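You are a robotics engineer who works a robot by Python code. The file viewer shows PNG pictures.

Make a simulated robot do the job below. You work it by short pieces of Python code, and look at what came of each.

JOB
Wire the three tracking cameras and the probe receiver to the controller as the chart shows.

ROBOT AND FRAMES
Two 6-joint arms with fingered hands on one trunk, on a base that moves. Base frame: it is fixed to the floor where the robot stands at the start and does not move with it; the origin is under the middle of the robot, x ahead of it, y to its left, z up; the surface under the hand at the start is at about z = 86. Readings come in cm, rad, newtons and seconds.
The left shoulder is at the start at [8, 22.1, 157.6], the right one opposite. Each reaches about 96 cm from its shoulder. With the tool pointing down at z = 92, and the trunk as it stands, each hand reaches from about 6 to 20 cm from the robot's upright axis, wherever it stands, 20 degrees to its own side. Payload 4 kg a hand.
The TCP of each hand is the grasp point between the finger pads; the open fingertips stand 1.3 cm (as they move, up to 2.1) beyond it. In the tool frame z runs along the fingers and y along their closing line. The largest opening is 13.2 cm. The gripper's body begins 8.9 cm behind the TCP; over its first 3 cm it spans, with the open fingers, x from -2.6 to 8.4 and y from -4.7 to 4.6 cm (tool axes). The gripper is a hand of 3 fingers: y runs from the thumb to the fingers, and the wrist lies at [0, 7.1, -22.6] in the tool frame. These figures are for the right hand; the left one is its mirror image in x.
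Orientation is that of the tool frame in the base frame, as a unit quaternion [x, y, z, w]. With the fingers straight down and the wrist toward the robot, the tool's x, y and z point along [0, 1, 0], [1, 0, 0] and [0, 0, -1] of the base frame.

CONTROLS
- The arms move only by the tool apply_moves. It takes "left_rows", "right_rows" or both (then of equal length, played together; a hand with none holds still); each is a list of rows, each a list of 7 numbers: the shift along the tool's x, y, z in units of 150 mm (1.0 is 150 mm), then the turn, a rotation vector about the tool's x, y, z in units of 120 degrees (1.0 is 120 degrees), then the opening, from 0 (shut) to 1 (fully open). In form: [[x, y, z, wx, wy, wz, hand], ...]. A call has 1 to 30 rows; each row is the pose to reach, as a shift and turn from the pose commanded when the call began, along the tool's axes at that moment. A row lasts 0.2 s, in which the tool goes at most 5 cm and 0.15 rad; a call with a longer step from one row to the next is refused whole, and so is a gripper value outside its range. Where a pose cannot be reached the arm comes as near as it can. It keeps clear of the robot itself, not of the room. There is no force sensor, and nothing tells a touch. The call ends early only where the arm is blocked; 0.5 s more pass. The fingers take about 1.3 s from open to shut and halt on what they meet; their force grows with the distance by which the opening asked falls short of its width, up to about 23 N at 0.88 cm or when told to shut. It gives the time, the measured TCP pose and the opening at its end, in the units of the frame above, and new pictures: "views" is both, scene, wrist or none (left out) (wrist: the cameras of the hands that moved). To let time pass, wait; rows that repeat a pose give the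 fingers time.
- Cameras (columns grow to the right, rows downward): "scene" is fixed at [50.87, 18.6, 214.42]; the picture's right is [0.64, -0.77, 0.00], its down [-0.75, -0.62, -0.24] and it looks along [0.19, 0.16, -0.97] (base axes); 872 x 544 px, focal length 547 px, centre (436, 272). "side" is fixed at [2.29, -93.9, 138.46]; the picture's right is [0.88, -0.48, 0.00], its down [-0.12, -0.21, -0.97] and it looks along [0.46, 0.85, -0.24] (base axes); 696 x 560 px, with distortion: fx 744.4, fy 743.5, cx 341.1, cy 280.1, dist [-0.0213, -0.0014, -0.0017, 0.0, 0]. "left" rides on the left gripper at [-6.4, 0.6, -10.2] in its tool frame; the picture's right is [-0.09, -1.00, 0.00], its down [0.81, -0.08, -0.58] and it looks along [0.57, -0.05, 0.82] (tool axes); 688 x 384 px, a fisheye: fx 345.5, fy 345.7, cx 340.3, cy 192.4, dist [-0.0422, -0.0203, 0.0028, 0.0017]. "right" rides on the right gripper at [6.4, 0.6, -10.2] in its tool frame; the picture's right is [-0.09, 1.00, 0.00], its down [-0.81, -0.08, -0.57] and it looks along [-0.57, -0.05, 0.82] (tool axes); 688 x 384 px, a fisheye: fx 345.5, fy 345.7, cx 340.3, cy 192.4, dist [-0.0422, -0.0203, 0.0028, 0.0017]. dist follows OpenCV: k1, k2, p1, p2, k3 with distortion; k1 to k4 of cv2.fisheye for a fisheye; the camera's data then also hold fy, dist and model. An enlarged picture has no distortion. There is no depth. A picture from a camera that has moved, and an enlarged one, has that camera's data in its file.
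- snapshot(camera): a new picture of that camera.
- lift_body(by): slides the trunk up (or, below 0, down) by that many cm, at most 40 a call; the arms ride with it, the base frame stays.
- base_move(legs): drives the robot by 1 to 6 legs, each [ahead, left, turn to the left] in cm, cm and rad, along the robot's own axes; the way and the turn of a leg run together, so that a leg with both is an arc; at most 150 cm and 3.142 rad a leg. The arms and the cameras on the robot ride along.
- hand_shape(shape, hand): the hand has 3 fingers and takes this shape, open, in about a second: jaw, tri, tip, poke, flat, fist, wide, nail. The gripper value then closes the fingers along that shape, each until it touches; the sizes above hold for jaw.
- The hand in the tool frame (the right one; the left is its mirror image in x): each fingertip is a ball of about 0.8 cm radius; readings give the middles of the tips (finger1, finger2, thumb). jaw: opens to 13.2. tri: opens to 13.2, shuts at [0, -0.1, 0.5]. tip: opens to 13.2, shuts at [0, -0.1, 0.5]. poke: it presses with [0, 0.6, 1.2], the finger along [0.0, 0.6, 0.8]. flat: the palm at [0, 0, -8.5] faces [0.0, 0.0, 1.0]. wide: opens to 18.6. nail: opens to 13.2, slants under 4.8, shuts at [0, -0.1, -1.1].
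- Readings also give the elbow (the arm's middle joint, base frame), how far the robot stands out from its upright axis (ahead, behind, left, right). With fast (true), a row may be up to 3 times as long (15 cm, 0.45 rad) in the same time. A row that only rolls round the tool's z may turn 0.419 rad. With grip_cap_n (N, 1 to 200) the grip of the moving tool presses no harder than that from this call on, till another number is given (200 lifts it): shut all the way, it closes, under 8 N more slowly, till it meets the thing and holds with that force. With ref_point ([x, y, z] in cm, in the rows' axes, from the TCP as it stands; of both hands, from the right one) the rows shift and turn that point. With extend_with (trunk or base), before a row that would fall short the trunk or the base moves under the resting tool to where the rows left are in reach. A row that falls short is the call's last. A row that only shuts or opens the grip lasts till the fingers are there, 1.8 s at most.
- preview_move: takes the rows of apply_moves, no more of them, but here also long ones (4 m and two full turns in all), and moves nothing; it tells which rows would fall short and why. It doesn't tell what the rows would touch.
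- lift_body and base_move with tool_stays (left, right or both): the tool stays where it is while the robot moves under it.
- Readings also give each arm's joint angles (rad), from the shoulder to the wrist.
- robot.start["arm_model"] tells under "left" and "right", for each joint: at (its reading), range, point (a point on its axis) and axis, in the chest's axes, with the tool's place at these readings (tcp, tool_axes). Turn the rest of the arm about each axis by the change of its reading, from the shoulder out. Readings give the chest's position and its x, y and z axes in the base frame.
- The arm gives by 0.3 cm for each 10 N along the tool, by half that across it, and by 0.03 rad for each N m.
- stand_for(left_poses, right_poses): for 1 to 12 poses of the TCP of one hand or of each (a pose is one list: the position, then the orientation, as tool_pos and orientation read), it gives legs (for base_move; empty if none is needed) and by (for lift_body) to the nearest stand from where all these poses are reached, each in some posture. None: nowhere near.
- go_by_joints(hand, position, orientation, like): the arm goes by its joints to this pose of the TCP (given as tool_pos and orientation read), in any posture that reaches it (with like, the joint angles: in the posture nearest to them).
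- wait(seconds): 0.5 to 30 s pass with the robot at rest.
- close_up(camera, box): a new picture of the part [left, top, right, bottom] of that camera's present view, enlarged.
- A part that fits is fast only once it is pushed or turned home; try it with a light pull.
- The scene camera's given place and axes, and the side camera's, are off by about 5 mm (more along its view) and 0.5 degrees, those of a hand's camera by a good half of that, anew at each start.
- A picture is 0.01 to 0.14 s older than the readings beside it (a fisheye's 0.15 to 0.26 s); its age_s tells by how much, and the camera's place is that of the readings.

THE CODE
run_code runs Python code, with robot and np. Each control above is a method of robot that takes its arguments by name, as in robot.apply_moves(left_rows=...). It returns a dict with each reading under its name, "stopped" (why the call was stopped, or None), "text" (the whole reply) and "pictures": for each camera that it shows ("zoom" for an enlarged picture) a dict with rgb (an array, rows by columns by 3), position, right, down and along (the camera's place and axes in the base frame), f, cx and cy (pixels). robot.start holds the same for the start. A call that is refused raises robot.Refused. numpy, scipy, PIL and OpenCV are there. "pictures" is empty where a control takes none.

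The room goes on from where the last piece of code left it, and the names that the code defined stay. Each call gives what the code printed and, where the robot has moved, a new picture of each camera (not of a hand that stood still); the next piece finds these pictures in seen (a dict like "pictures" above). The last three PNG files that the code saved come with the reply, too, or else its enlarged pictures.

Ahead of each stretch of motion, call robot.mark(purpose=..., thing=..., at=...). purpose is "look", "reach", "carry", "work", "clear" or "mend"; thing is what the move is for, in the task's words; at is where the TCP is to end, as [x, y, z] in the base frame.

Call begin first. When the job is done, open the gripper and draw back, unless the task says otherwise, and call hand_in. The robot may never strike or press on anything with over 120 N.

Request:
begin()

```text
The code runs in /workdir/runs/start0.
time_s: 0.0
left_tool_pos: [44.28, 59.39, 98.55]
left_orientation: [0.708, 0.707, -0.001, 0.001]
left_opening: 13.18
left_shape: jaw
left_fingertips: [[-1.17, 7.46, 0.55], [1.23, 7.47, 0.56], [-0.06, -7.56, 0.36]]
left_joint angles: [0.712, 0.555, 0.0, 0.941, -0.482, -2.011, -0.805]
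left_elbow: [25.29, 37.28, 127.81]
right_tool_pos: [56.83, 1.32, 98.64]
right_orientation: [0.707, 0.708, -0.001, 0.0]
right_opening: 13.19
right_shape: jaw
right_fingertips: [[1.16, 7.3, 0.53], [-1.18, 7.41, 0.46], [0.04, -7.54, 0.47]]
right_joint angles: [-0.396, 0.709, 0.0, 0.672, 0.279, -2.021, 0.435]
right_elbow: [33.05, -11.65, 131.82]
trunk travel left (down, up): [-82.9, 1.1]
robot x, y, heading: [-0.14, 0.4, 0.001]
stands out: [70.3, 29.0, 65.0, 31.2]
chest position: [0.54, 0.3, 157.67]
chest axes: [[1.0, 0.0, -0.003], [0.0, 1.0, -0.0017], [0.003, 0.0017, 1.0]]
at 0 s; pictures: scene, right, left, side
```

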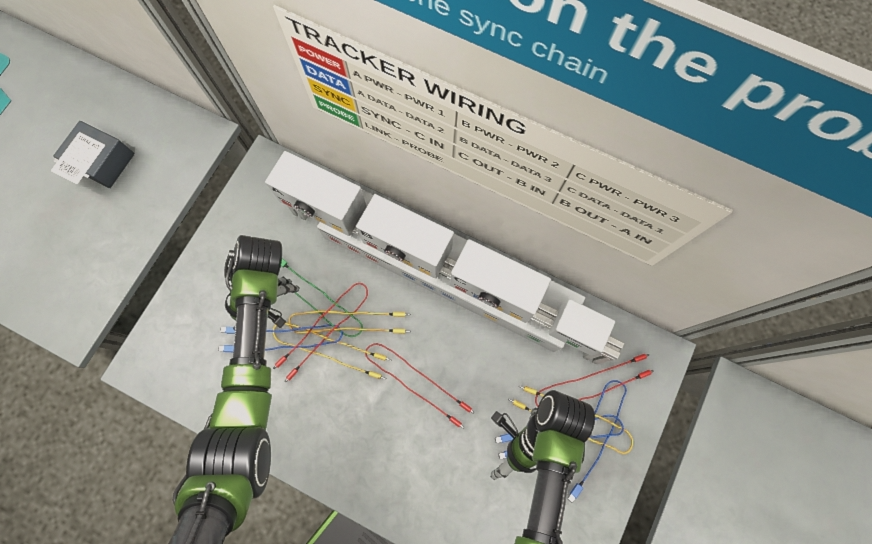

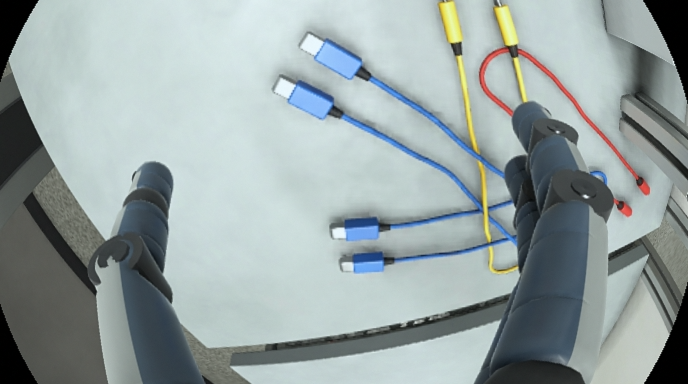

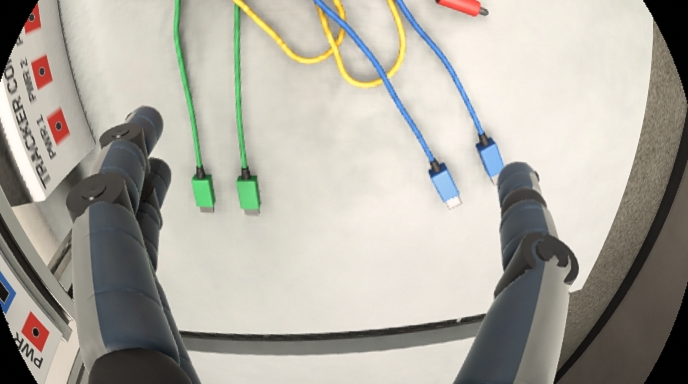

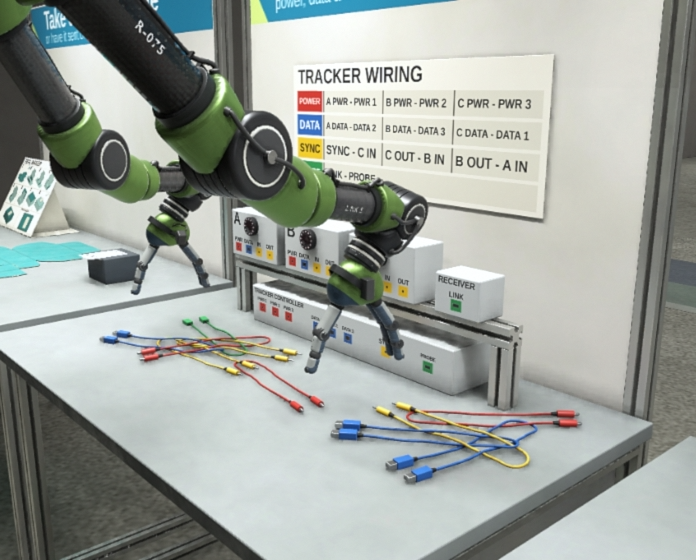

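```python
import pickle, os, json
from PIL import Image
print(robot.start.keys())
print(json.dumps(robot.start['arm_model'],default=str)[:4000])
for k,v in robot.start['pictures'].items():
    print(k,{a:(b if a!='rgb' else b.shape) for a,b in v.items()})
def cu(cam,box,name):
    r=robot.close_up(camera=cam,box=box)
    p=r['pictures']['zoom']
    Image.fromarray(p['rgb']).save(name+'.png')
    return p
P={}
P['s_chart']=cu('side',[285,45,565,225],'s_chart')
P['s_dev']=cu('side',[220,195,400,345],'s_dev')
P['s_dev2']=cu('side',[360,230,540,410],'s_dev2')
print({a:(b if a!='rgb' else b.shape) for a,b in P['s_chart'].items()})
```

```text
dict_keys(['stopped', 'text', 'time_s', 'left_tool_pos', 'left_orientation', 'left_opening', 'left_shape', 'left_fingertips', 'left_joint angles', 'left_elbow', 'right_tool_pos', 'right_orientation', 'right_opening', 'right_shape', 'right_fingertips', 'right_joint angles', 'right_elbow', 'trunk travel left (down, up)', 'robot x, y, heading', 'stands out', 'chest position', 'chest axes', 'pictures', 'arm_model'])
{"left": {"at": [0.71244, 0.55414, 0.0, 0.94091, -0.48223, -2.01044, -0.80425], "range": [[-1.8675, 1.8675], [-1.15192, 2.16421], [0.0, 0.0], [0.03491, 2.56563], [-2.86234, 2.86234], [-2.00713, 2.00713], [-3.00197, 3.00197]], "point": [[7.49, 21.8, 10.43], [7.52, 21.82, 0.07], [12.03, 25.71, -9.47], [24.99, 36.88, -29.74], [33.05, 43.83, -34.31], [50.6, 59.0, -35.99], [46.13, 59.01, -41.38]], "axis": [[-0.003, -0.0017, 1.0], [0.6537, -0.7568, 0.0007], [0.0, 0.0, 0.0], [0.6537, -0.7568, 0.0007], [-0.7548, -0.6519, 0.0722], [0.554, -0.6926, -0.4619], [0.639, -0.0018, 0.7692]], "slides": [false, false, false, false, false, false, false], "tcp": [43.64, 59.05, -58.59], "tool_axes": [[0.0001, 1.0, 0.0023], [1.0, -0.0001, 0.0049], [0.0049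, 0.0023, -1.0]]}, "right": {"at": [-0.39619, 0.70791, 0.0, 0.67125, 0.27873, -2.02039, 0.43389], "range": [[-1.8675, 1.8675], [-1.15192, 2.16421], [0.0, 0.0], [0.03491, 2.56563], [-2.86234, 2.86234], [-2.00713, 2.00713], [-3.00197, 3.00197]], "point": [[7.49, -22.36, 10.36], [7.52, -22.34, 0.0], [14.3, -19.51, -8.52], [32.76, -11.78, -25.93], [42.02, -7.9, -31.7], [63.09, 0.92, -36.06], [58.62, 0.93, -41.44]], "axis": [[0.003, 0.0017, -1.0], [0.386, -0.9225, -0.0004], [0.0, 0.0, 0.0], [0.386, -0.9225, -0.0004], [0.9062, 0.3792, -0.1871], [0.3235, -0.9067, -0.2707], [-0.6391, 0.0016, -0.7692]], "slides": [false, false, false, false, false, false, false], "tcp": [56.13, 0.97, -58.65], "tool_axes": [[-0.0001, 1.0, 0.0022], [1.0, 0.0001, 0.0049], [0.0049, 0.0022, -1.0]]}}
scene {'position': array([ 50.87,  18.6 , 214.42]), 'right': array([ 0.6355, -0.7721,  0.    ]), 'down': array([-0.7487, -0.6162, -0.2446]), 'along': array([ 0.1888,  0.1554, -0.9696]), 'f': 547.1, 'cx': 436.0, 'cy': 272.0, 'age_s': 0.077, 'rgb': (544, 872, 3)}
right {'position': array([ 57.35,   7.65, 108.64]), 'right': array([ 9.955e-01, -9.420e-02, -9.000e-04]), 'down': array([-0.0766, -0.814 ,  0.5758]), 'along': array([-0.0549, -0.5732, -0.8176]), 'f': 345.5, 'cx': 340.3, 'cy': 192.4, 'fy': 345.7, 'dist': array([-0.0422, -0.0203,  0.0028,  0.0017]), 'model': 'fisheye', 'age_s': 0.208, 'rgb': (384, 688, 3)}
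left {'position': array([ 44.77,  52.94, 108.63]), 'right': array([-9.956e-01, -9.360e-02,  8.000e-04]), 'down': array([-0.0762,  0.8156,  0.5735]), 'along': array([-0.0544,  0.5709, -0.8192]), 'f': 345.5, 'cx': 340.3, 'cy': 192.4, 'fy': 345.7, 'dist': array([-0.0422, -0.0203,  0.0028,  0.0017]), 'model': 'fisheye', 'age_s': 0.204, 'rgb': (384, 688, 3)}
side {'position': array([  2.29, -93.9 , 138.46]), 'right': array([ 0.8783, -0.478 ,  0.    ]), 'down': array([-0.1166, -0.2142, -0.9698]), 'along': array([ 0.4636,  0.8518, -0.2439]), 'f': 744.4, 'cx': 341.1, 'cy': 280.1, 'fy': 743.5, 'dist': array([-0.0213, -0.0014, -0.0017,  0.    ,  0.    ]), 'model': 'radial', 'age_s': 0.075, 'rgb': (560, 696, 3)}
{'position': array([  2.29, -93.9 , 138.46]), 'right': array([ 0.8783, -0.478 ,  0.    ]), 'down': array([-0.1166, -0.2142, -0.9698]), 'along': array([ 0.4636,  0.8518, -0.2439]), 'f': 1845.4, 'cx': 139.2, 'cy': 641.6, 'age_s': 0.075, 'rgb': (562, 696, 3)}
at 0 s; pictures: s_chart.png, s_dev.png, s_dev2.png
```

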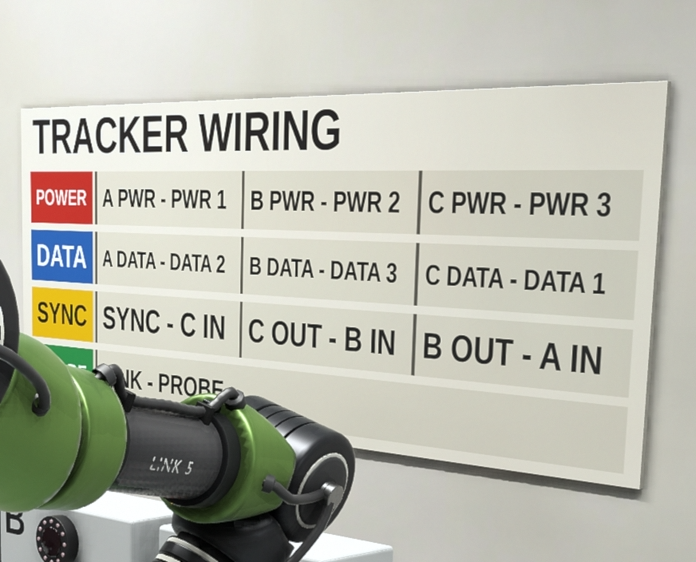

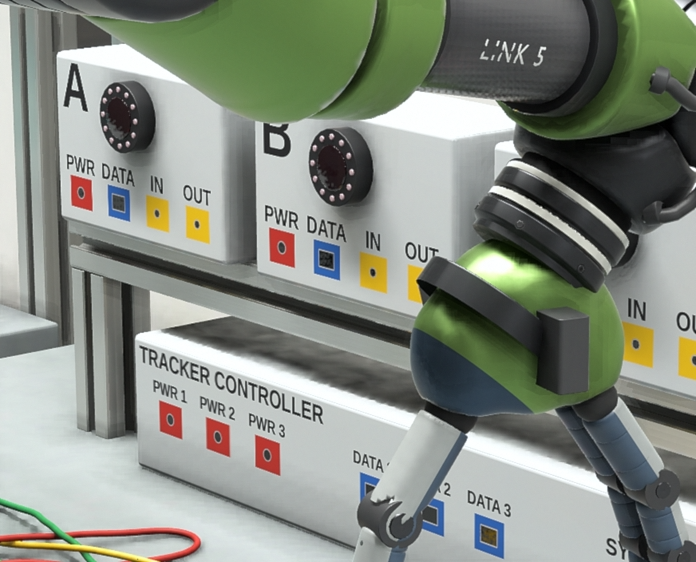

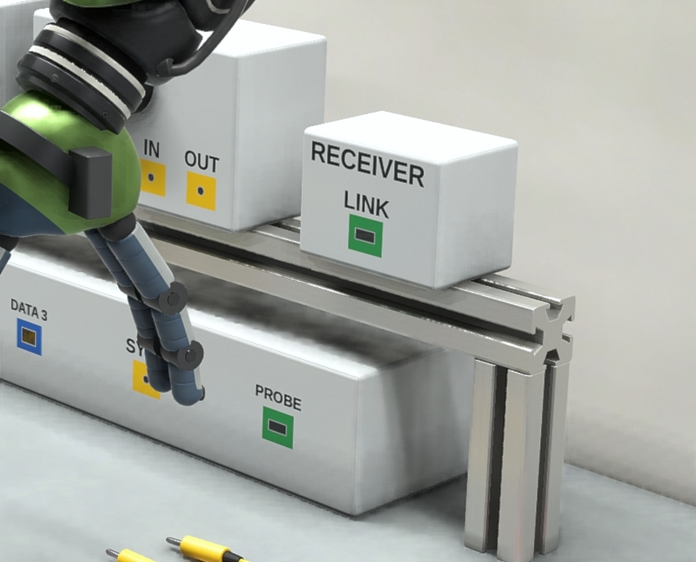

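```python
P['c_l']=cu('scene',[205,240,445,400],'c_l')
P['c_r']=cu('scene',[470,340,690,510],'c_r')
P['s_cl']=cu('side',[90,290,330,430],'s_cl')
```

```text
at 0 s; pictures: c_l.png, c_r.png, s_cl.png
```

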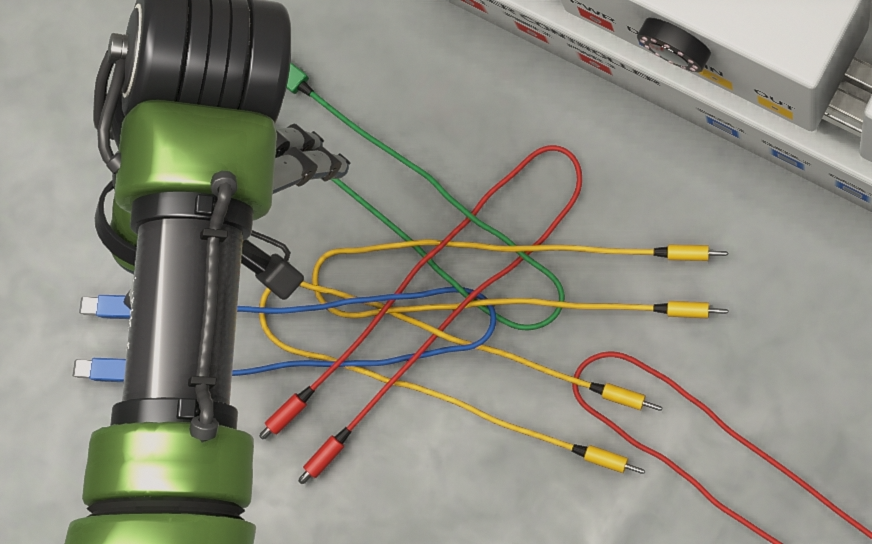

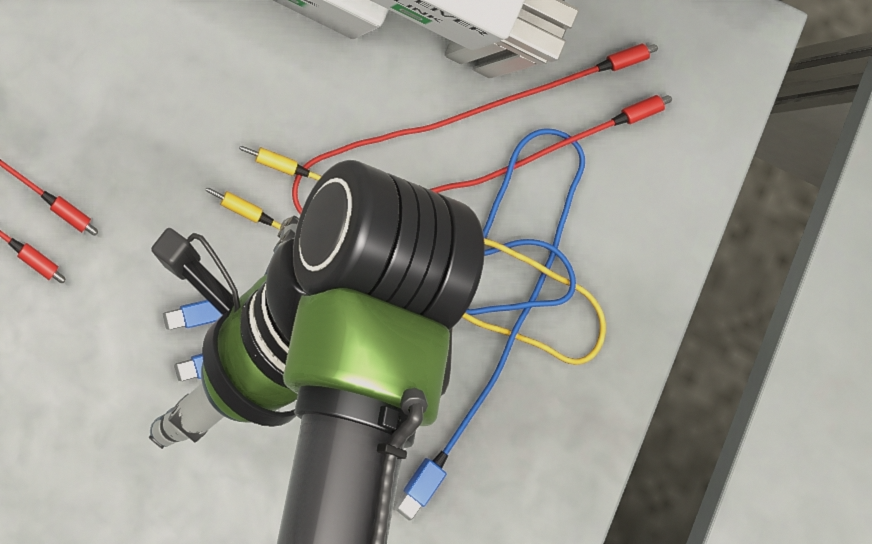

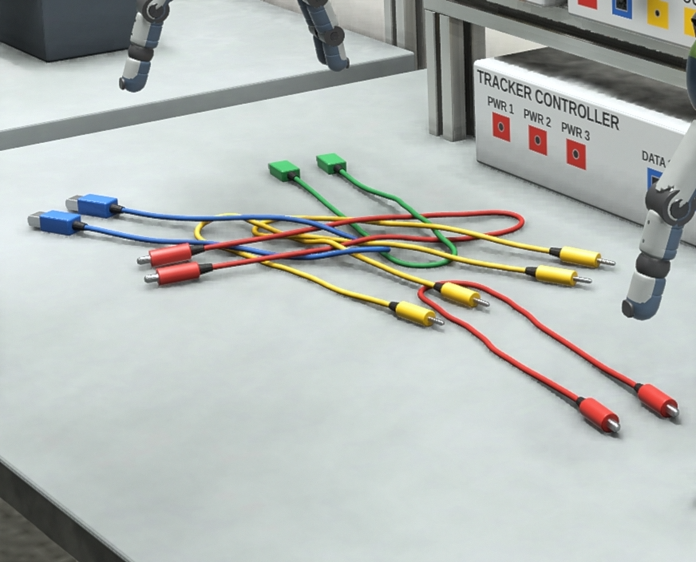

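```python
P['s_cr']=cu('side',[320,380,600,500],'s_cr')
P['c_dev']=cu('scene',[255,140,495,310],'c_dev')
P['c_dev2']=cu('scene',[420,220,660,390],'c_dev2')
```

```text
at 0 s; pictures: s_cr.png, c_dev.png, c_dev2.png
```

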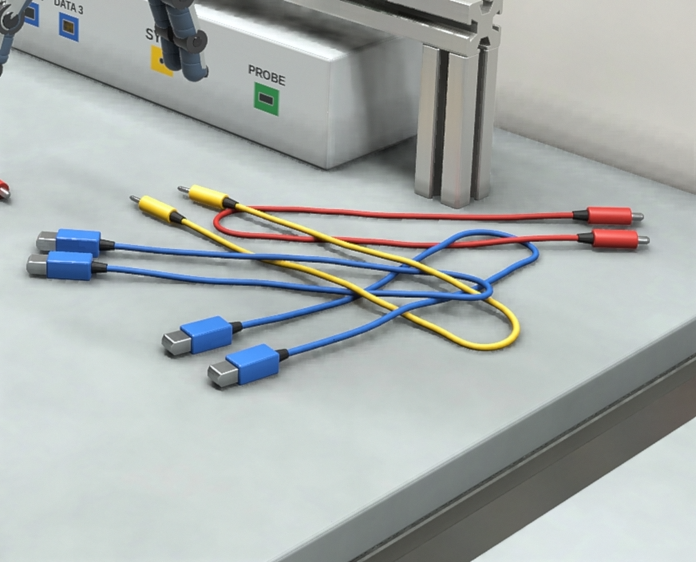

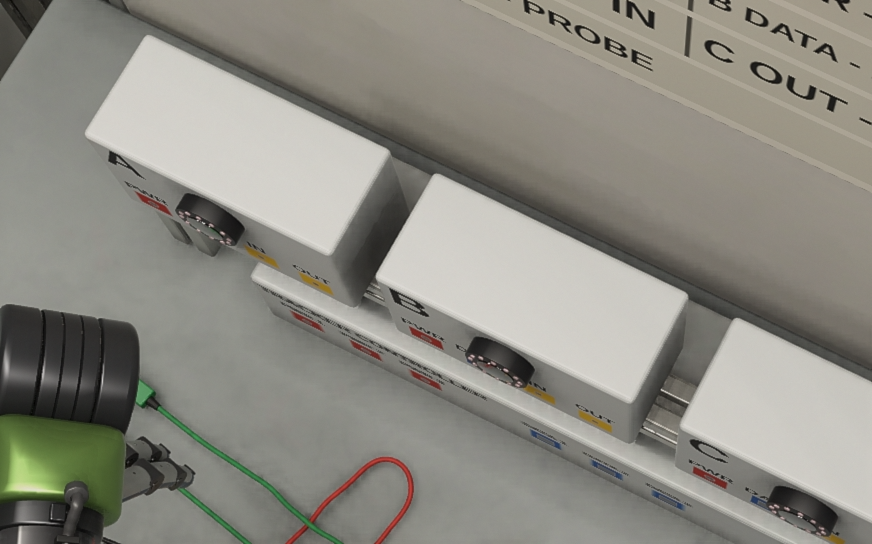

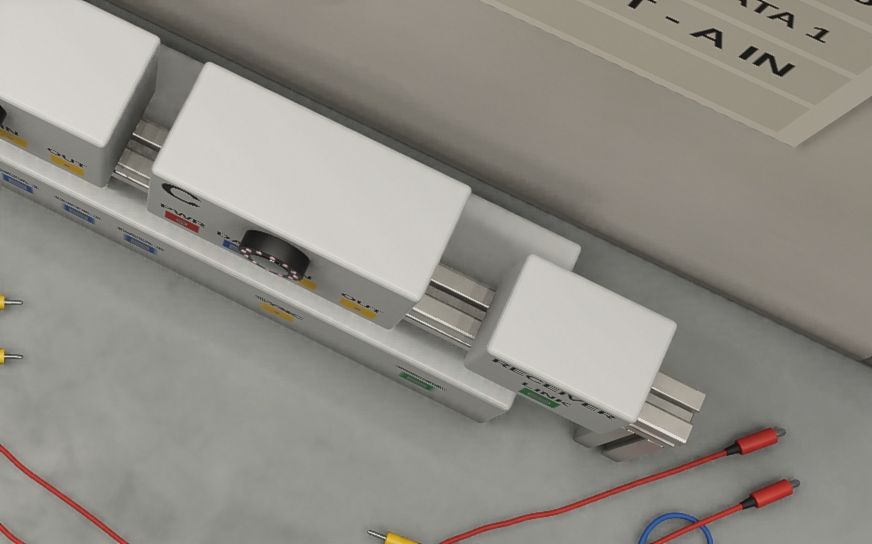

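```python
import cv2
from scipy.spatial.transform import Rotation as Rot
from scipy.optimize import least_squares
np.set_printoptions(precision=3,suppress=True,linewidth=160)
def camR(p):
    R=np.stack([p['right'],p['down'],p['along']],1)
    u,s,vt=np.linalg.svd(R); return u@vt
def ray(p,u,v):
    fx=p['f'];fy=p.get('fy',fx)
    if 'dist' in p and p.get('model')=='fisheye':
        K=np.array([[fx,0,p['cx']],[0,fy,p['cy']],[0,0,1]])
        xd=(u-p['cx'])/fx; yd=(v-p['cy'])/fy; td=np.hypot(xd,yd); th=td; k=p['dist']
        for i in range(20):
            f=th*(1+k[0]*th**2+k[1]*th**4+k[2]*th**6+k[3]*th**8)-td
            df=1+3*k[0]*th**2+5*k[1]*th**4+7*k[2]*th**6+9*k[3]*th**8
            th-=f/df
        d=np.array([np.sin(th)*xd/max(td,1e-9),np.sin(th)*yd/max(td,1e-9),np.cos(th)])
    elif 'dist' in p:
        K=np.array([[fx,0,p['cx']],[0,fy,p['cy']],[0,0,1]])
        x=cv2.undistortPoints(np.array([[[u,v]]],float),K,np.array(p['dist'],float))[0,0]
        d=np.array([x[0],x[1],1.])
    else:
        d=np.array([(u-p['cx'])/fx,(v-p['cy'])/fy,1.])
    d=camR(p)@d
    return np.array(p['position'],float),d/np.linalg.norm(d)
def proj(p,X):
    X=np.atleast_2d(np.array(X,float)); c=(X-p['position'])@camR(p)
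    fx=p['f'];fy=p.get('fy',fx)
    if 'dist' in p and p.get('model')=='fisheye':
        r=np.hypot(c[:,0],c[:,1]); th=np.arctan2(r,c[:,2]);k=p['dist']
        td=th*(1+k[0]*th**2+k[1]*th**4+k[2]*th**6+k[3]*th**8)
        x=td*c[:,0]/np.maximum(r,1e-9);y=td*c[:,1]/np.maximum(r,1e-9)
    else:
        x=c[:,0]/c[:,2];y=c[:,1]/c[:,2]
        if 'dist' in p:
            k1,k2,p1,p2,k3=p['dist'];r2=x*x+y*y;f=1+k1*r2+k2*r2**2+k3*r2**3
            x,y=x*f+2*p1*x*y+p2*(r2+2*x*x),y*f+p1*(r2+2*y*y)+2*p2*x*y
    o=np.stack([fx*x+p['cx'],fy*y+p['cy']],1)
    return o[0] if len(o)==1 else o
def onz(p,u,v,z):
    o,d=ray(p,u,v); return o+d*(z-o[2])/d[2]
def onplane(p,u,v,p0,n):
    o,d=ray(p,u,v); return o+d*np.dot(np.array(p0)-o,n)/np.dot(d,n)
def tri(*obs):
    A=np.zeros((3,3));b=np.zeros(3);rs=[]
    for p,u,v in obs:
        o,d=ray(p,u,v);M=np.eye(3)-np.outer(d,d);A+=M;b+=M@o;rs.append((o,M))
    X=np.linalg.solve(A,b)
    return X,[round(float(np.linalg.norm(M@(X-o))),3) for o,M in rs]
S0=robot.start['pictures']
for n,(a,b) in dict(APWR=((81,192),(152,202)),AOUT=((198,224),(315,282)),BPWR=((282,247),(426,339)),BIN=((373,272),(540,394)),PWR1=((170,420),(307,320)),PWR3=((267,455),(425,380)),D3=((489,536),(668,499))).items():
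    print(n,*tri((P['s_dev'],*a),(P['c_dev'],*b)))
for n,(a,b) in dict(COUT=((201,191),(358,308)),LINK=((365,236),(539,398)),PROBE=((278,428),(416,382)),D3=((29,336),(140,244))).items():
    print(n,*tri((P['s_dev2'],*a),(P['c_dev2'],*b)))
P['z1']=cu('side',[228,205,344,298],'z1')
P['z2']=cu('side',[300,290,416,383],'z2')
P['z3']=cu('side',[380,400,496,493],'z3')
```

```text
APWR [ 64.038  71.302 102.887] [0.221, 0.221]
AOUT [ 66.828  58.948 102.838] [0.228, 0.228]
BPWR [ 68.542  50.563 102.871] [0.224, 0.224]
BIN [ 70.4    42.293 102.862] [0.151, 0.151]
PWR1 [66.034 62.171 89.76 ] [0.181, 0.181]
PWR3 [68.147 52.305 89.795] [0.211, 0.211]
D3 [72.579 32.798 89.724] [0.175, 0.175]
COUT [ 75.934  17.749 102.757] [0.168, 0.168]
LINK [ 78.66    5.317 102.732] [0.17, 0.17]
PROBE [77.292 11.193 89.681] [0.225, 0.225]
D3 [72.528 32.732 89.805] [0.198, 0.198]
at 0 s; pictures: z1.png, z2.png, z3.png
```

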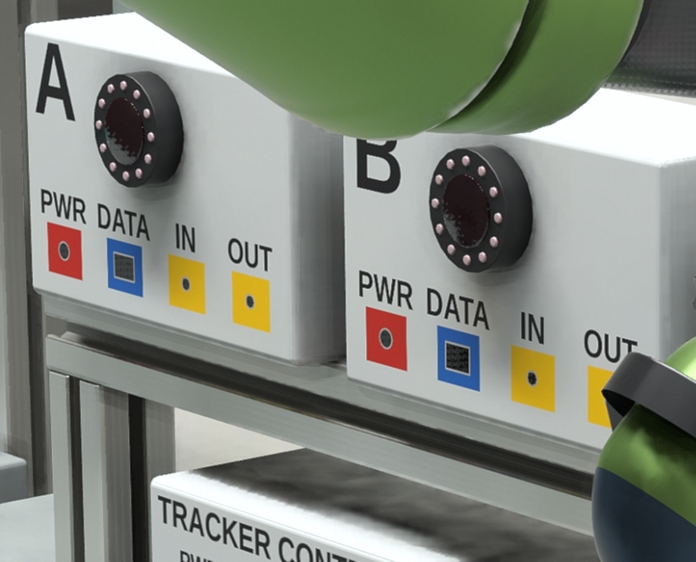

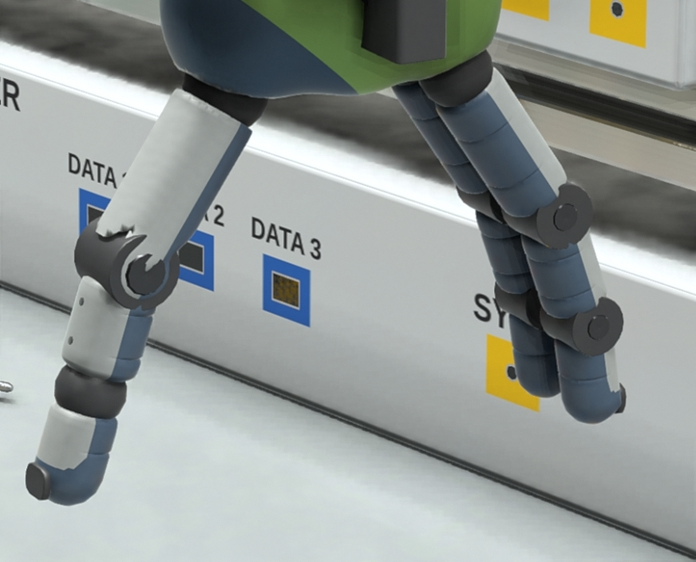

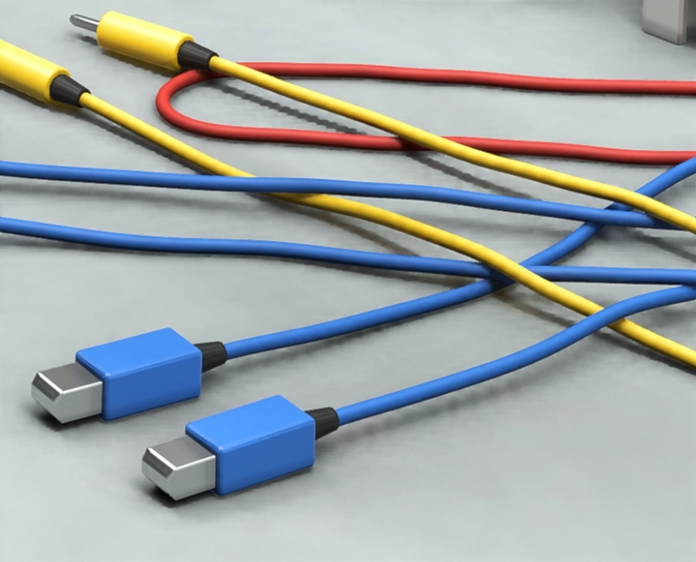

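```python
P['z4']=cu('right',[265,20,385,130],'z4')
P['z5']=cu('right',[310,205,430,285],'z5')
P['z6']=cu('left',[175,150,290,230],'z6')
```

```text
at 0 s; pictures: z4.png, z5.png, z6.png
```

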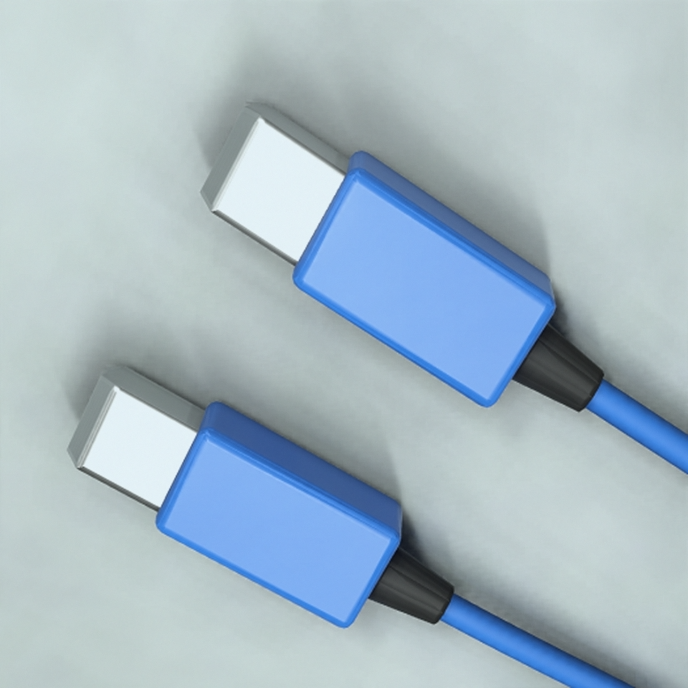

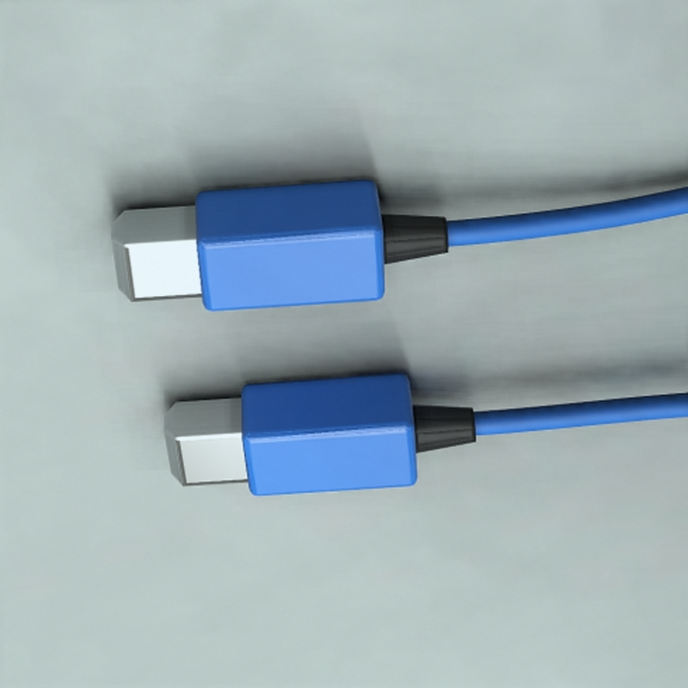

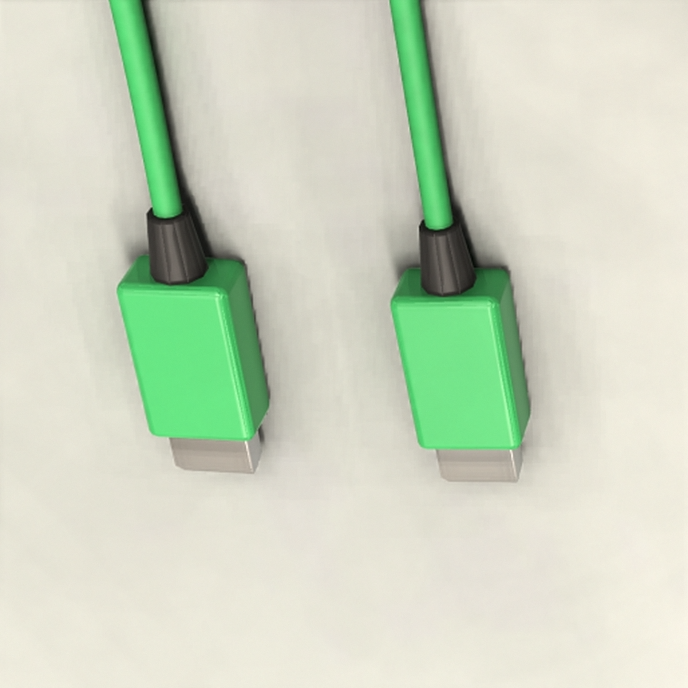

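```python
P['z7']=cu('side',[92,305,208,398],'z7')
P['z8']=cu('side',[400,290,516,383],'z8')
P['z9']=cu('side',[220,335,336,428],'z9')
```

```text
at 0 s; pictures: z7.png, z8.png, z9.png
```

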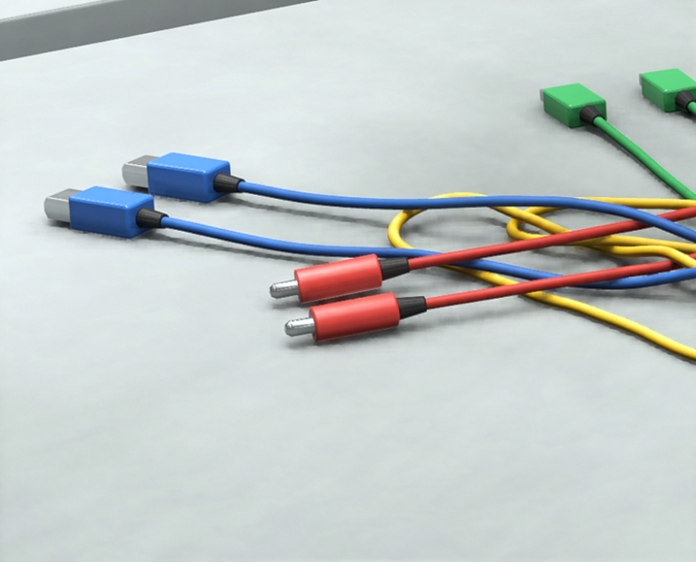

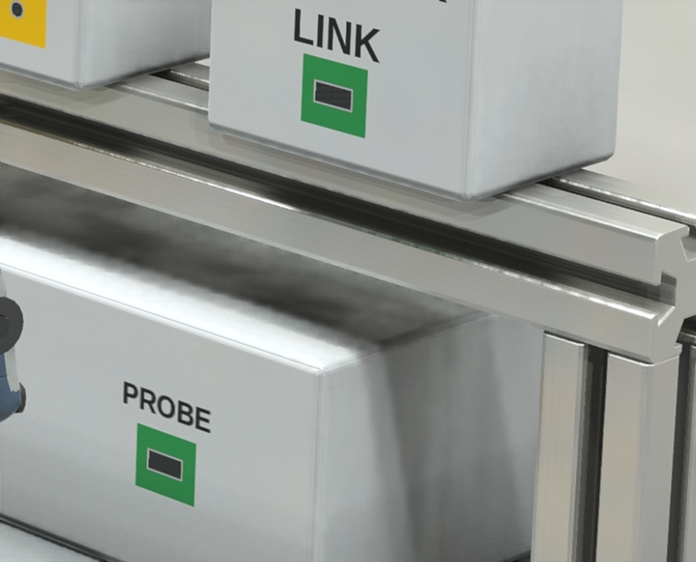

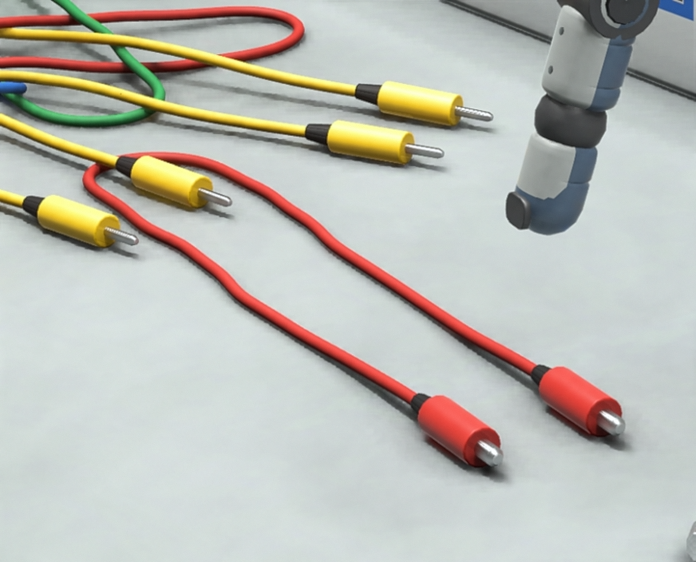

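```python
# red mid plugs, yellow plugs: scene zoom vs side zoom
P['c1']=cu('scene',[350,300,495,440],'c1')
P['c2']=cu('scene',[255,275,400,390],'c2')
P['c3']=cu('scene',[500,345,660,470],'c3')
for n,(a,b) in dict(y1tip=((493,117),(727,254)),y2tip=((444,153),(727,311)),y3tip=((231,202),(662,408)),y4tip=((137,241),(645,471))).items():
    print(n,*tri((P['z9'],*a),(P['c_l'],*b)))
for n,(a,b) in dict(r1tip=((270,291),(263,436)),r2tip=((285,329),(302,481))).items():
    print(n,*tri((P['z7'],*a),(P['c_l'],*b)))
for uv in [(102,379),(259,136),(695,345),(621,543)]:
    print(onz(S0['scene'],*uv,86))
print(tri((S0['scene'],695,345),(S0['side'],652,423)))
print(onz(S0['side'],262,559,86),onz(S0['side'],0,350,86))
```

```text
y1tip [64.161 37.05  86.325] [0.244, 0.244]
y2tip [61.107 34.475 86.393] [0.244, 0.244]
y3tip [53.157 33.648 86.387] [0.185, 0.185]
y4tip [49.203 31.792 86.418] [0.167, 0.167]
r1tip [34.431 53.367 86.504] [0.1, 0.1]
r2tip [33.933 49.252 86.536] [0.103, 0.103]
[ 7.255 82.5   86.   ]
[74.798 97.502 86.   ]
[100.812 -18.855  86.   ]
[ 54.74  -29.775  86.   ]
(array([101.2  , -19.166,  85.543]), [0.248, 0.248])
[ 30.332 -23.157  86.   ] [ 9.786 70.347 86.   ]
at 0 s; pictures: c1.png, c2.png, c3.png
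```

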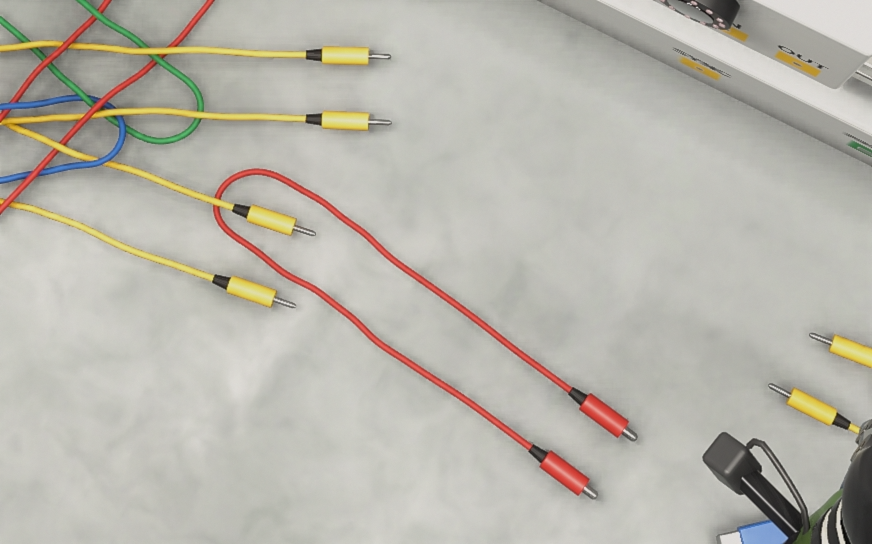

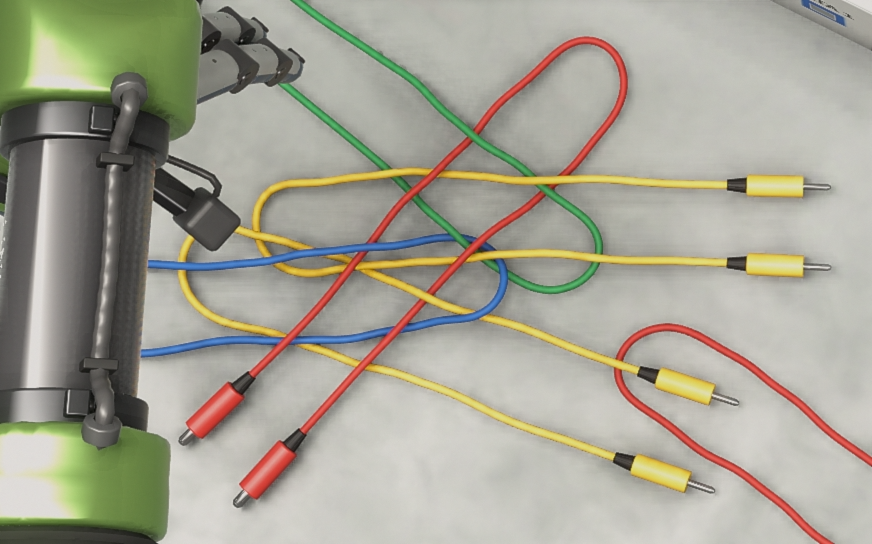

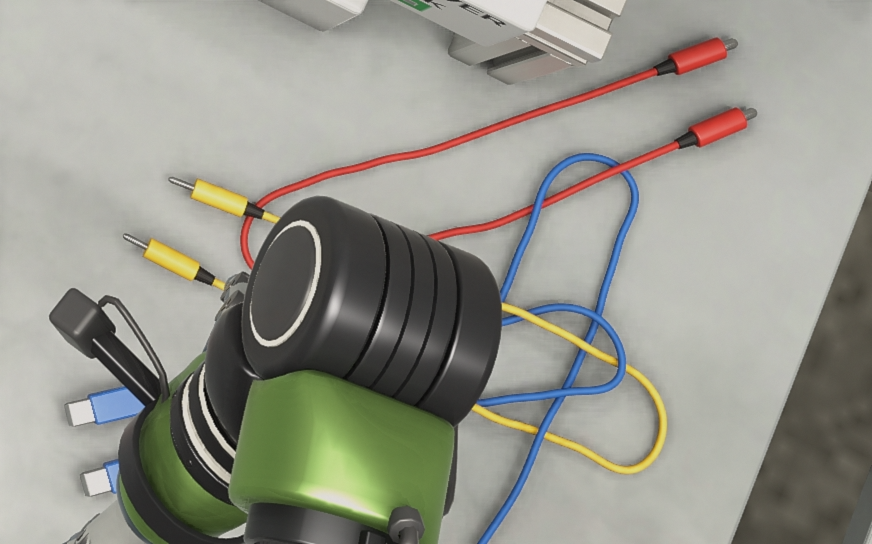

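```python
print([m for m in dir(robot) if not m.startswith('_')])
AM=robot.start['arm_model']
def unit(v): v=np.array(v,float); return v/np.linalg.norm(v)
def fk_chest(h,q):
    m=AM[h];R=np.eye(3);p=np.zeros(3);pts=[]
    for i in range(7):
        pt=np.array(m['point'][i]);pts.append(R@pt+p)
        if i==2: continue
        Ri=Rot.from_rotvec(unit(m['axis'][i])*(q[i]-m['at'][i])).as_matrix()
        p=R@(pt-Ri@pt)+p;R=R@Ri
    T=np.array(m['tool_axes']).T;u,s,vt=np.linalg.svd(T);T=u@vt
    return R@np.array(m['tcp'])+p,R@T,pts
st=robot.start
for h in ['left','right']:
    p,R,pts=fk_chest(h,st[h+'_joint angles'])
    C=np.array(st['chest axes']).T
    print(C@p+st['chest position'],st[h+'_tool_pos'],Rot.from_matrix(C@R).as_quat())
    print(R.T@(pts[5]-p),R.T@unit(AM[h]['axis'][6]),np.linalg.norm(pts[3]-pts[1]),np.linalg.norm(pts[5]-pts[3]))
    p,R,pts=fk_chest(h,np.zeros(7));print(p,R,np.array(pts))
```

```text
['Refused', 'start']
[44.055 59.25  98.897] [44.28, 59.39, 98.55] [0.707 0.707 0.001 0.001]
[  0.003   7.071 -22.566] [ 0.     0.643 -0.766] 37.69138628387128 34.41262873650593
[ 16.898  21.97  -93.436] [[ 0.     0.764  0.645]
 [ 1.    -0.001  0.001]
 [ 0.002  0.645 -0.764]] [[  7.49   21.8    10.43 ]
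 [  7.522  21.82    0.07 ]
 [  7.562  21.841 -11.176]
 [ 11.435  21.881 -37.418]
 [  7.679  21.894 -48.374]
 [  7.746  21.94  -71.632]
 [  7.77   21.946 -78.635]]
[56.565  1.186 98.933] [56.83, 1.32, 98.64] [0.707 0.707 0.001 0.001]
[ -0.001   7.071 -22.556] [-0.001 -0.644  0.765] 37.69530607383364 34.40662427348571
[ 16.882 -22.192 -93.495] [[ 0.     0.764  0.645]
 [ 1.    -0.001  0.001]
 [ 0.002  0.645 -0.764]] [[  7.49  -22.36   10.36 ]
 [  7.521 -22.34    0.   ]
 [  7.558 -22.331 -11.25 ]
 [ 11.43  -22.287 -37.492]
 [  7.674 -22.267 -48.446]
 [  7.734 -22.228 -71.699]
 [  7.754 -22.218 -78.694]]
at 0 s; pictures: none, as the robot has not moved
```

```python
def Rz(a): return Rot.from_rotvec([0,0,a]).as_matrix()
def Ry(a): return Rot.from_rotvec([0,a,0]).as_matrix()
def Rx(a): return Rot.from_rotvec([a,0,0]).as_matrix()
T0=np.array([[0,.7648,.6442],[1,0,0],[0,.6442,-.7648]])
LIM=np.array(AM['left']['range'])
WR=np.array([0,7.07,-22.56])
SH={'left':np.array([7.52,21.82,0.07]),'right':np.array([7.52,-22.34,0.0])}
U=np.array([3.91,-37.49]);F=np.array([-3.69,-34.21]);LU=np.linalg.norm(U);LF=np.linalg.norm(F)
aU=np.arctan2(U[0],-U[1]);aF=np.arctan2(F[0],-F[1])
def wrap(a): return (a+np.pi)%(2*np.pi)-np.pi
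def ik(h,p,R,base):
    # base=(x,y,heading,chest z); returns list of (q,margin)
    sg=1 if h=='left' else -1
    B=Rz(base[2]);c=np.array([base[0],base[1],base[3]])+B@np.array([0.68,-0.1,0])
    w=B.T@(p+R@WR-c)-SH[h];Rc=B.T@R
    az=np.arctan2(w[1],w[0]);r=np.hypot(w[0],w[1]);D=np.hypot(r,w[2])
    ce=(D*D-LU*LU-LF*LF)/(2*LU*LF)
    if abs(ce)>1: return []
    e=np.arccos(ce);q4=e+aU-aF
    q2=np.arctan2(r,-w[2])-np.arctan2(LF*np.sin(e),LU+LF*np.cos(e))-aU
    M=(Rz(az)@Ry(-(q2+q4))).T@Rc@T0.T
    out=[]
    for s in (1,-1):
        b=s*np.arccos(np.clip(M[2,2],-1,1))
        a=np.arctan2(s*M[1,2],s*M[0,2]);g=np.arctan2(s*M[2,1],-s*M[2,0])
        q=np.array([sg*az,q2,0,q4,sg*a,-b,sg*g])
        mg=np.minimum(q-LIM[:,0],LIM[:,1]-q);mg[2]=9;mg[3]=min(mg[3],e-0.15)
        out.append((q,mg.min()))
    return out
def base_of(r): 
    b=r['robot x, y, heading'];return (b[0],b[1],b[2],r['chest position'][2])
def pose_of(r,h): return np.array(r[h+'_tool_pos'],float),Rot.from_quat(r[h+'_orientation']).as_matrix()
for h in ['left','right']:
    print(ik(h,*pose_of(st,h),base_of(st)),st[h+'_joint angles'])
A0=np.radians(12.5)
N=np.array([np.cos(A0),np.sin(A0),0]);T=np.array([-np.sin(A0),np.cos(A0),0]);Z=np.array([0,0,1.])
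def pf(X): X=np.array(X,float);return np.array([X@N,X@T,X[2]])
def fp(d,s,z): return d*N+s*T+z*Z
def toolR(h,psi,th):
    hd=np.array([np.cos(psi),np.sin(psi),0]);z=np.sin(th)*hd-np.cos(th)*Z
    f=np.cos(th)*hd+np.sin(th)*Z
    x=-f if h=='right' else f
    return np.stack([x,np.cross(z,x),z],1)
PL={}
def plug(n,p,front,back,z=86.4):
    a=onz(p,*front,z);b=onz(p,*back,z);psi=np.arctan2(*(a-b)[[1,0]])
    PL[n]=((a+b)/2,psi);print(n,((a+b)/2).round(1),pf((a+b)/2).round(1),round(np.degrees(psi)),round(np.degrees(wrap(psi-A0))),round(np.linalg.norm(a-b),2))
plug('RMa',P['c1'],(624,430),(584,400));plug('RMb',P['c1'],(585,488),(546,457))
plug('Y1a',P['c1'],(369,56),(322,55));plug('Y1b',P['c1'],(369,122),(322,120))
plug('Y2a',P['c1'],(294,227),(249,212));plug('Y2b',P['c1'],(275,299),(228,284))
plug('RLa',P['c2'],(192,431),(238,389));plug('RLb',P['c2'],(246,493),(290,446))
plug('YRa',P['c3'],(194,187),(246,208));plug('YRb',P['c3'],(146,248),(198,273))
plug('RRa',P['c3'],(724,47),(674,65));plug('RRb',P['c3'],(744,117),(694,137))
plug('B1a',P['z4'],(325,222),(520,352),87);plug('B1b',P['z4'],(183,470),(372,583),87)
plug('B2a',P['z5'],(203,275),(382,267),87);plug('B2b',P['z5'],(250,465),(415,456),87)
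plug('Ga',P['z6'],(200,438),(172,288),86.8);plug('Gb',P['z6'],(470,448),(446,302),86.8)
plug('BLa',S0['left'],(449,198),(440,170),87);plug('BLb',S0['left'],(495,172),(485,144),87)
for n,X in dict(APWR=[64.038,71.302,102.887],AOUT=[66.828,58.948,102.838],BPWR=[68.542,50.563,102.871],BIN=[70.4,42.293,102.862],PWR1=[66.034,62.171,89.76],PWR3=[68.147,52.305,89.795],D3=[72.55,32.77,89.76],COUT=[75.934,17.749,102.757],LINK=[78.66,5.317,102.732],PROBE=[77.292,11.193,89.681]).items(): print(n,pf(X))
```

```text
[(array([ 0.71 ,  0.57 ,  0.   ,  0.898, -0.477, -1.991, -0.793]), np.float64(0.01606813111982408)), (array([0.71 , 0.57 , 0.   , 0.898, 2.664, 1.991, 2.348]), np.float64(0.01606813111982408))] [0.712, 0.555, 0.0, 0.941, -0.482, -2.011, -0.805]
[(array([-0.396,  0.735,  0.   ,  0.608,  0.275, -1.992,  0.424]), np.float64(0.015524455738984866)), (array([-0.396,  0.735,  0.   ,  0.608, -2.867,  1.992, -2.718]), np.float64(-0.004684444136383803))] [-0.396, 0.709, 0.0, 0.672, 0.279, -2.021, 0.435]
RMa [55.7 13.8 86.4] [57.4  1.4 86.4] -87 -99 2.88
RMb [51.7 13.5 86.4] [53.5  2.  86.4] -88 -101 2.84
Y1a [62.3 39.3 86.4] [69.3 24.9 86.4] -52 -64 2.86
Y1b [59.2 36.7 86.4] [65.8 23.  86.4] -53 -65 2.85
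Y2a [51.9 36.3 86.4] [58.5 24.2 86.4] -69 -81 2.85
Y2b [48.  34.4 86.4] [54.3 23.2 86.4] -68 -80 2.94
RLa [36.4 53.3 86.4] [47.1 44.1 86.4] 173 161 2.94
RLb [35.9 49.3 86.4] [45.8 40.4 86.4] 178 165 3.01
YRa [68.   4.7 86.4] [ 67.4 -10.1  86.4] 108 95 2.9
YRb [63.8  4.7 86.4] [63.3 -9.2 86.4] 104 92 2.96
RRa [ 90.1 -10.6  86.4] [ 85.7 -29.8  86.4] -31 -44 2.91
RRb [ 87.7 -13.5  86.4] [ 82.7 -32.2  86.4] -30 -42 2.94
B1a [56.7  2.7 87. ] [56.  -9.7 87. ] 142 130 2.7
B1b [54.6 -0.  87. ] [ 53.3 -11.9  87. ] 142 130 2.74
B2a [ 57.4 -12.   87. ] [ 53.4 -24.1  87. ] 178 166 2.74
B2b [ 57.8 -16.2  87. ] [ 52.9 -28.4  87. ] 179 167 2.74
Ga [54.6 69.3 86.8] [68.3 55.9 86.8] 90 78 2.74
Gb [50.6 69.2 86.8] [64.4 56.6 86.8] 94 82 2.68
BLa [35.3 66.5 87. ] [48.9 57.3 87. ] 120 108 2.88
BLb [32.1 63.8 87. ] [45.2 55.3 87. ] 127 114 2.85
APWR [ 77.953  55.751 102.887]
AOUT [ 78.003  43.086 102.838]
BPWR [ 77.861  34.529 102.871]
BIN [ 77.885  26.053 102.862]
PWR1 [77.925 46.405 89.76 ]
PWR3 [77.853 36.315 89.795]
D3 [77.923 16.291 89.76 ]
COUT [ 77.976   0.893 102.757]
LINK [ 77.946 -11.834 102.732]
PROBE [77.882 -5.801 89.681]
at 0 s; pictures: none, as the robot has not moved
```

```python
P['hand0']=cu('side',[290,270,420,380],'hand0')
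robot.mark(purpose='reach',thing='first cable plug',at=[62.3,39.3,87])
r=robot.hand_shape(shape='tip',hand='right')
print(r['text'])
P['hand1']=cu('side',[290,270,420,380],'hand1')
```

```text
time_s: 0.9
left_tool_pos: [44.25, 59.38, 98.51]
left_orientation: [0.708, 0.707, -0.001, 0.001]
left_opening: 13.18
left_shape: jaw
left_fingertips: [[-1.17, 7.46, 0.55], [1.23, 7.47, 0.56], [-0.06, -7.56, 0.36]]
left_joint angles: [0.712, 0.555, 0.0, 0.939, -0.482, -2.011, -0.805]
left_elbow: [25.29, 37.24, 127.74]
right_tool_pos: [56.84, 1.31, 98.62]
right_orientation: [0.707, 0.708, -0.001, 0.0]
right_opening: 13.19
right_shape: tip
right_fingertips: [[1.16, 7.3, 0.53], [-1.18, 7.41, 0.46], [0.04, -7.54, 0.47]]
right_joint angles: [-0.396, 0.71, 0.0, 0.665, 0.278, -2.019, 0.433]
right_elbow: [33.09, -11.45, 131.65]
trunk travel left (down, up): [-82.9, 1.1]
robot x, y, heading: [-0.14, 0.4, 0.001]
stands out: [70.3, 29.0, 65.0, 31.2]
chest position: [0.53, 0.3, 157.67]
chest axes: [[1.0, 0.0, -0.003], [0.0, 1.0, -0.0017], [0.003, 0.0017, 1.0]]
at 1 s; pictures: scene, side, hand0.png, hand1.png
```

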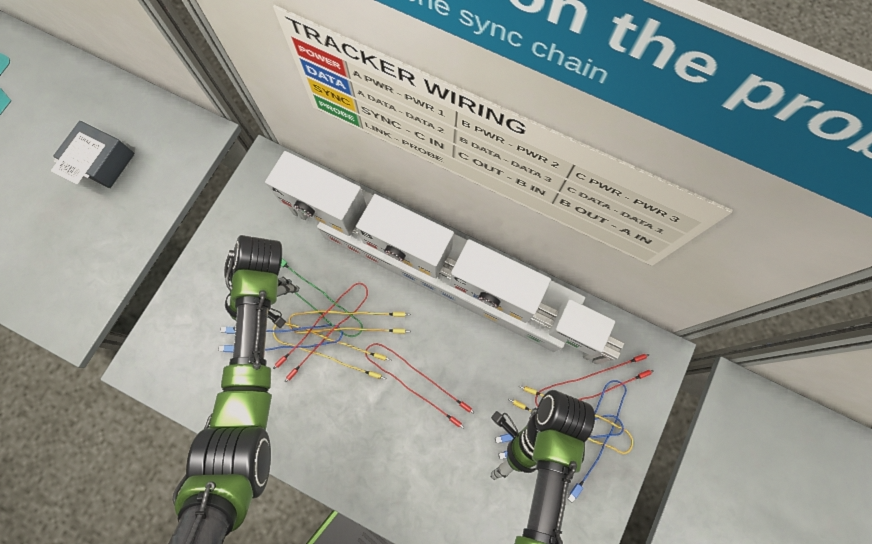

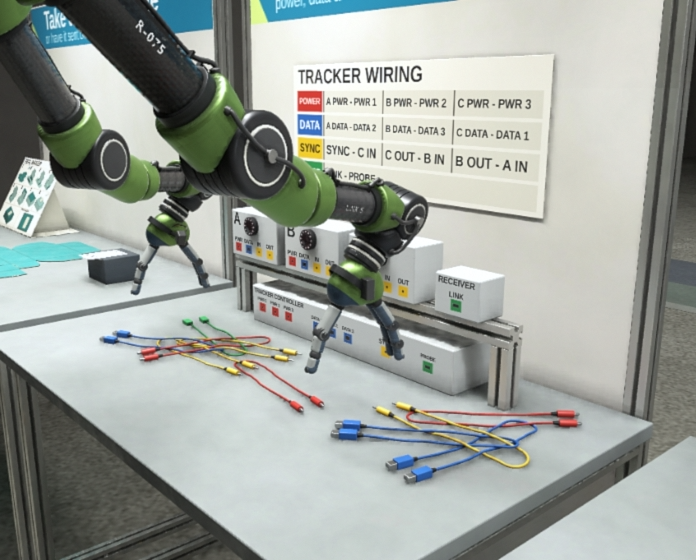

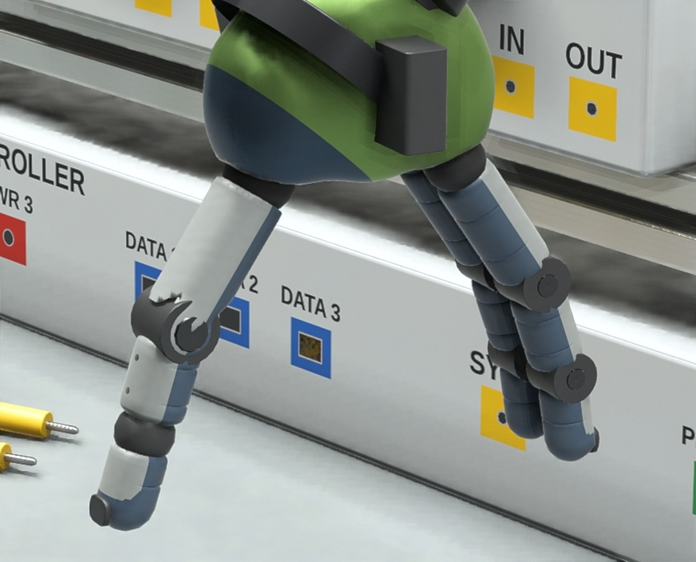

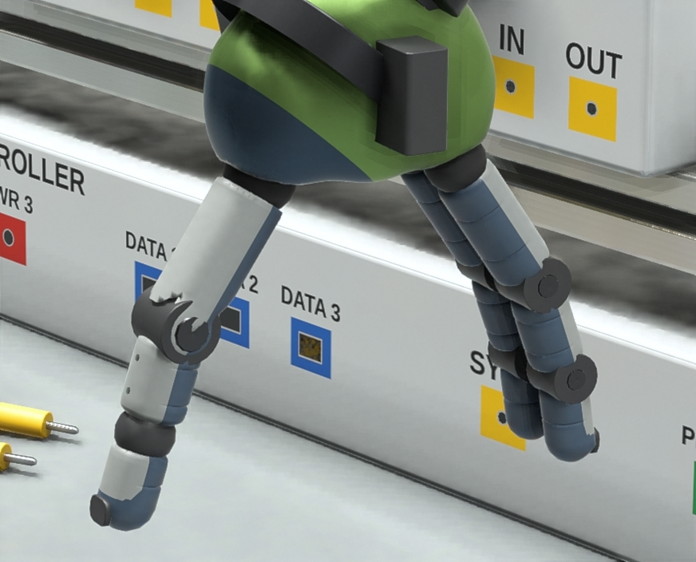

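```python
P['x1']=cu('scene',[280,280,375,355],'x1')
P['x2']=cu('side',[150,318,266,378],'x2')
P['x3']=cu('side',[420,405,540,475],'x3')
```

```text
at 1 s; pictures: x1.png, x2.png, x3.png
```

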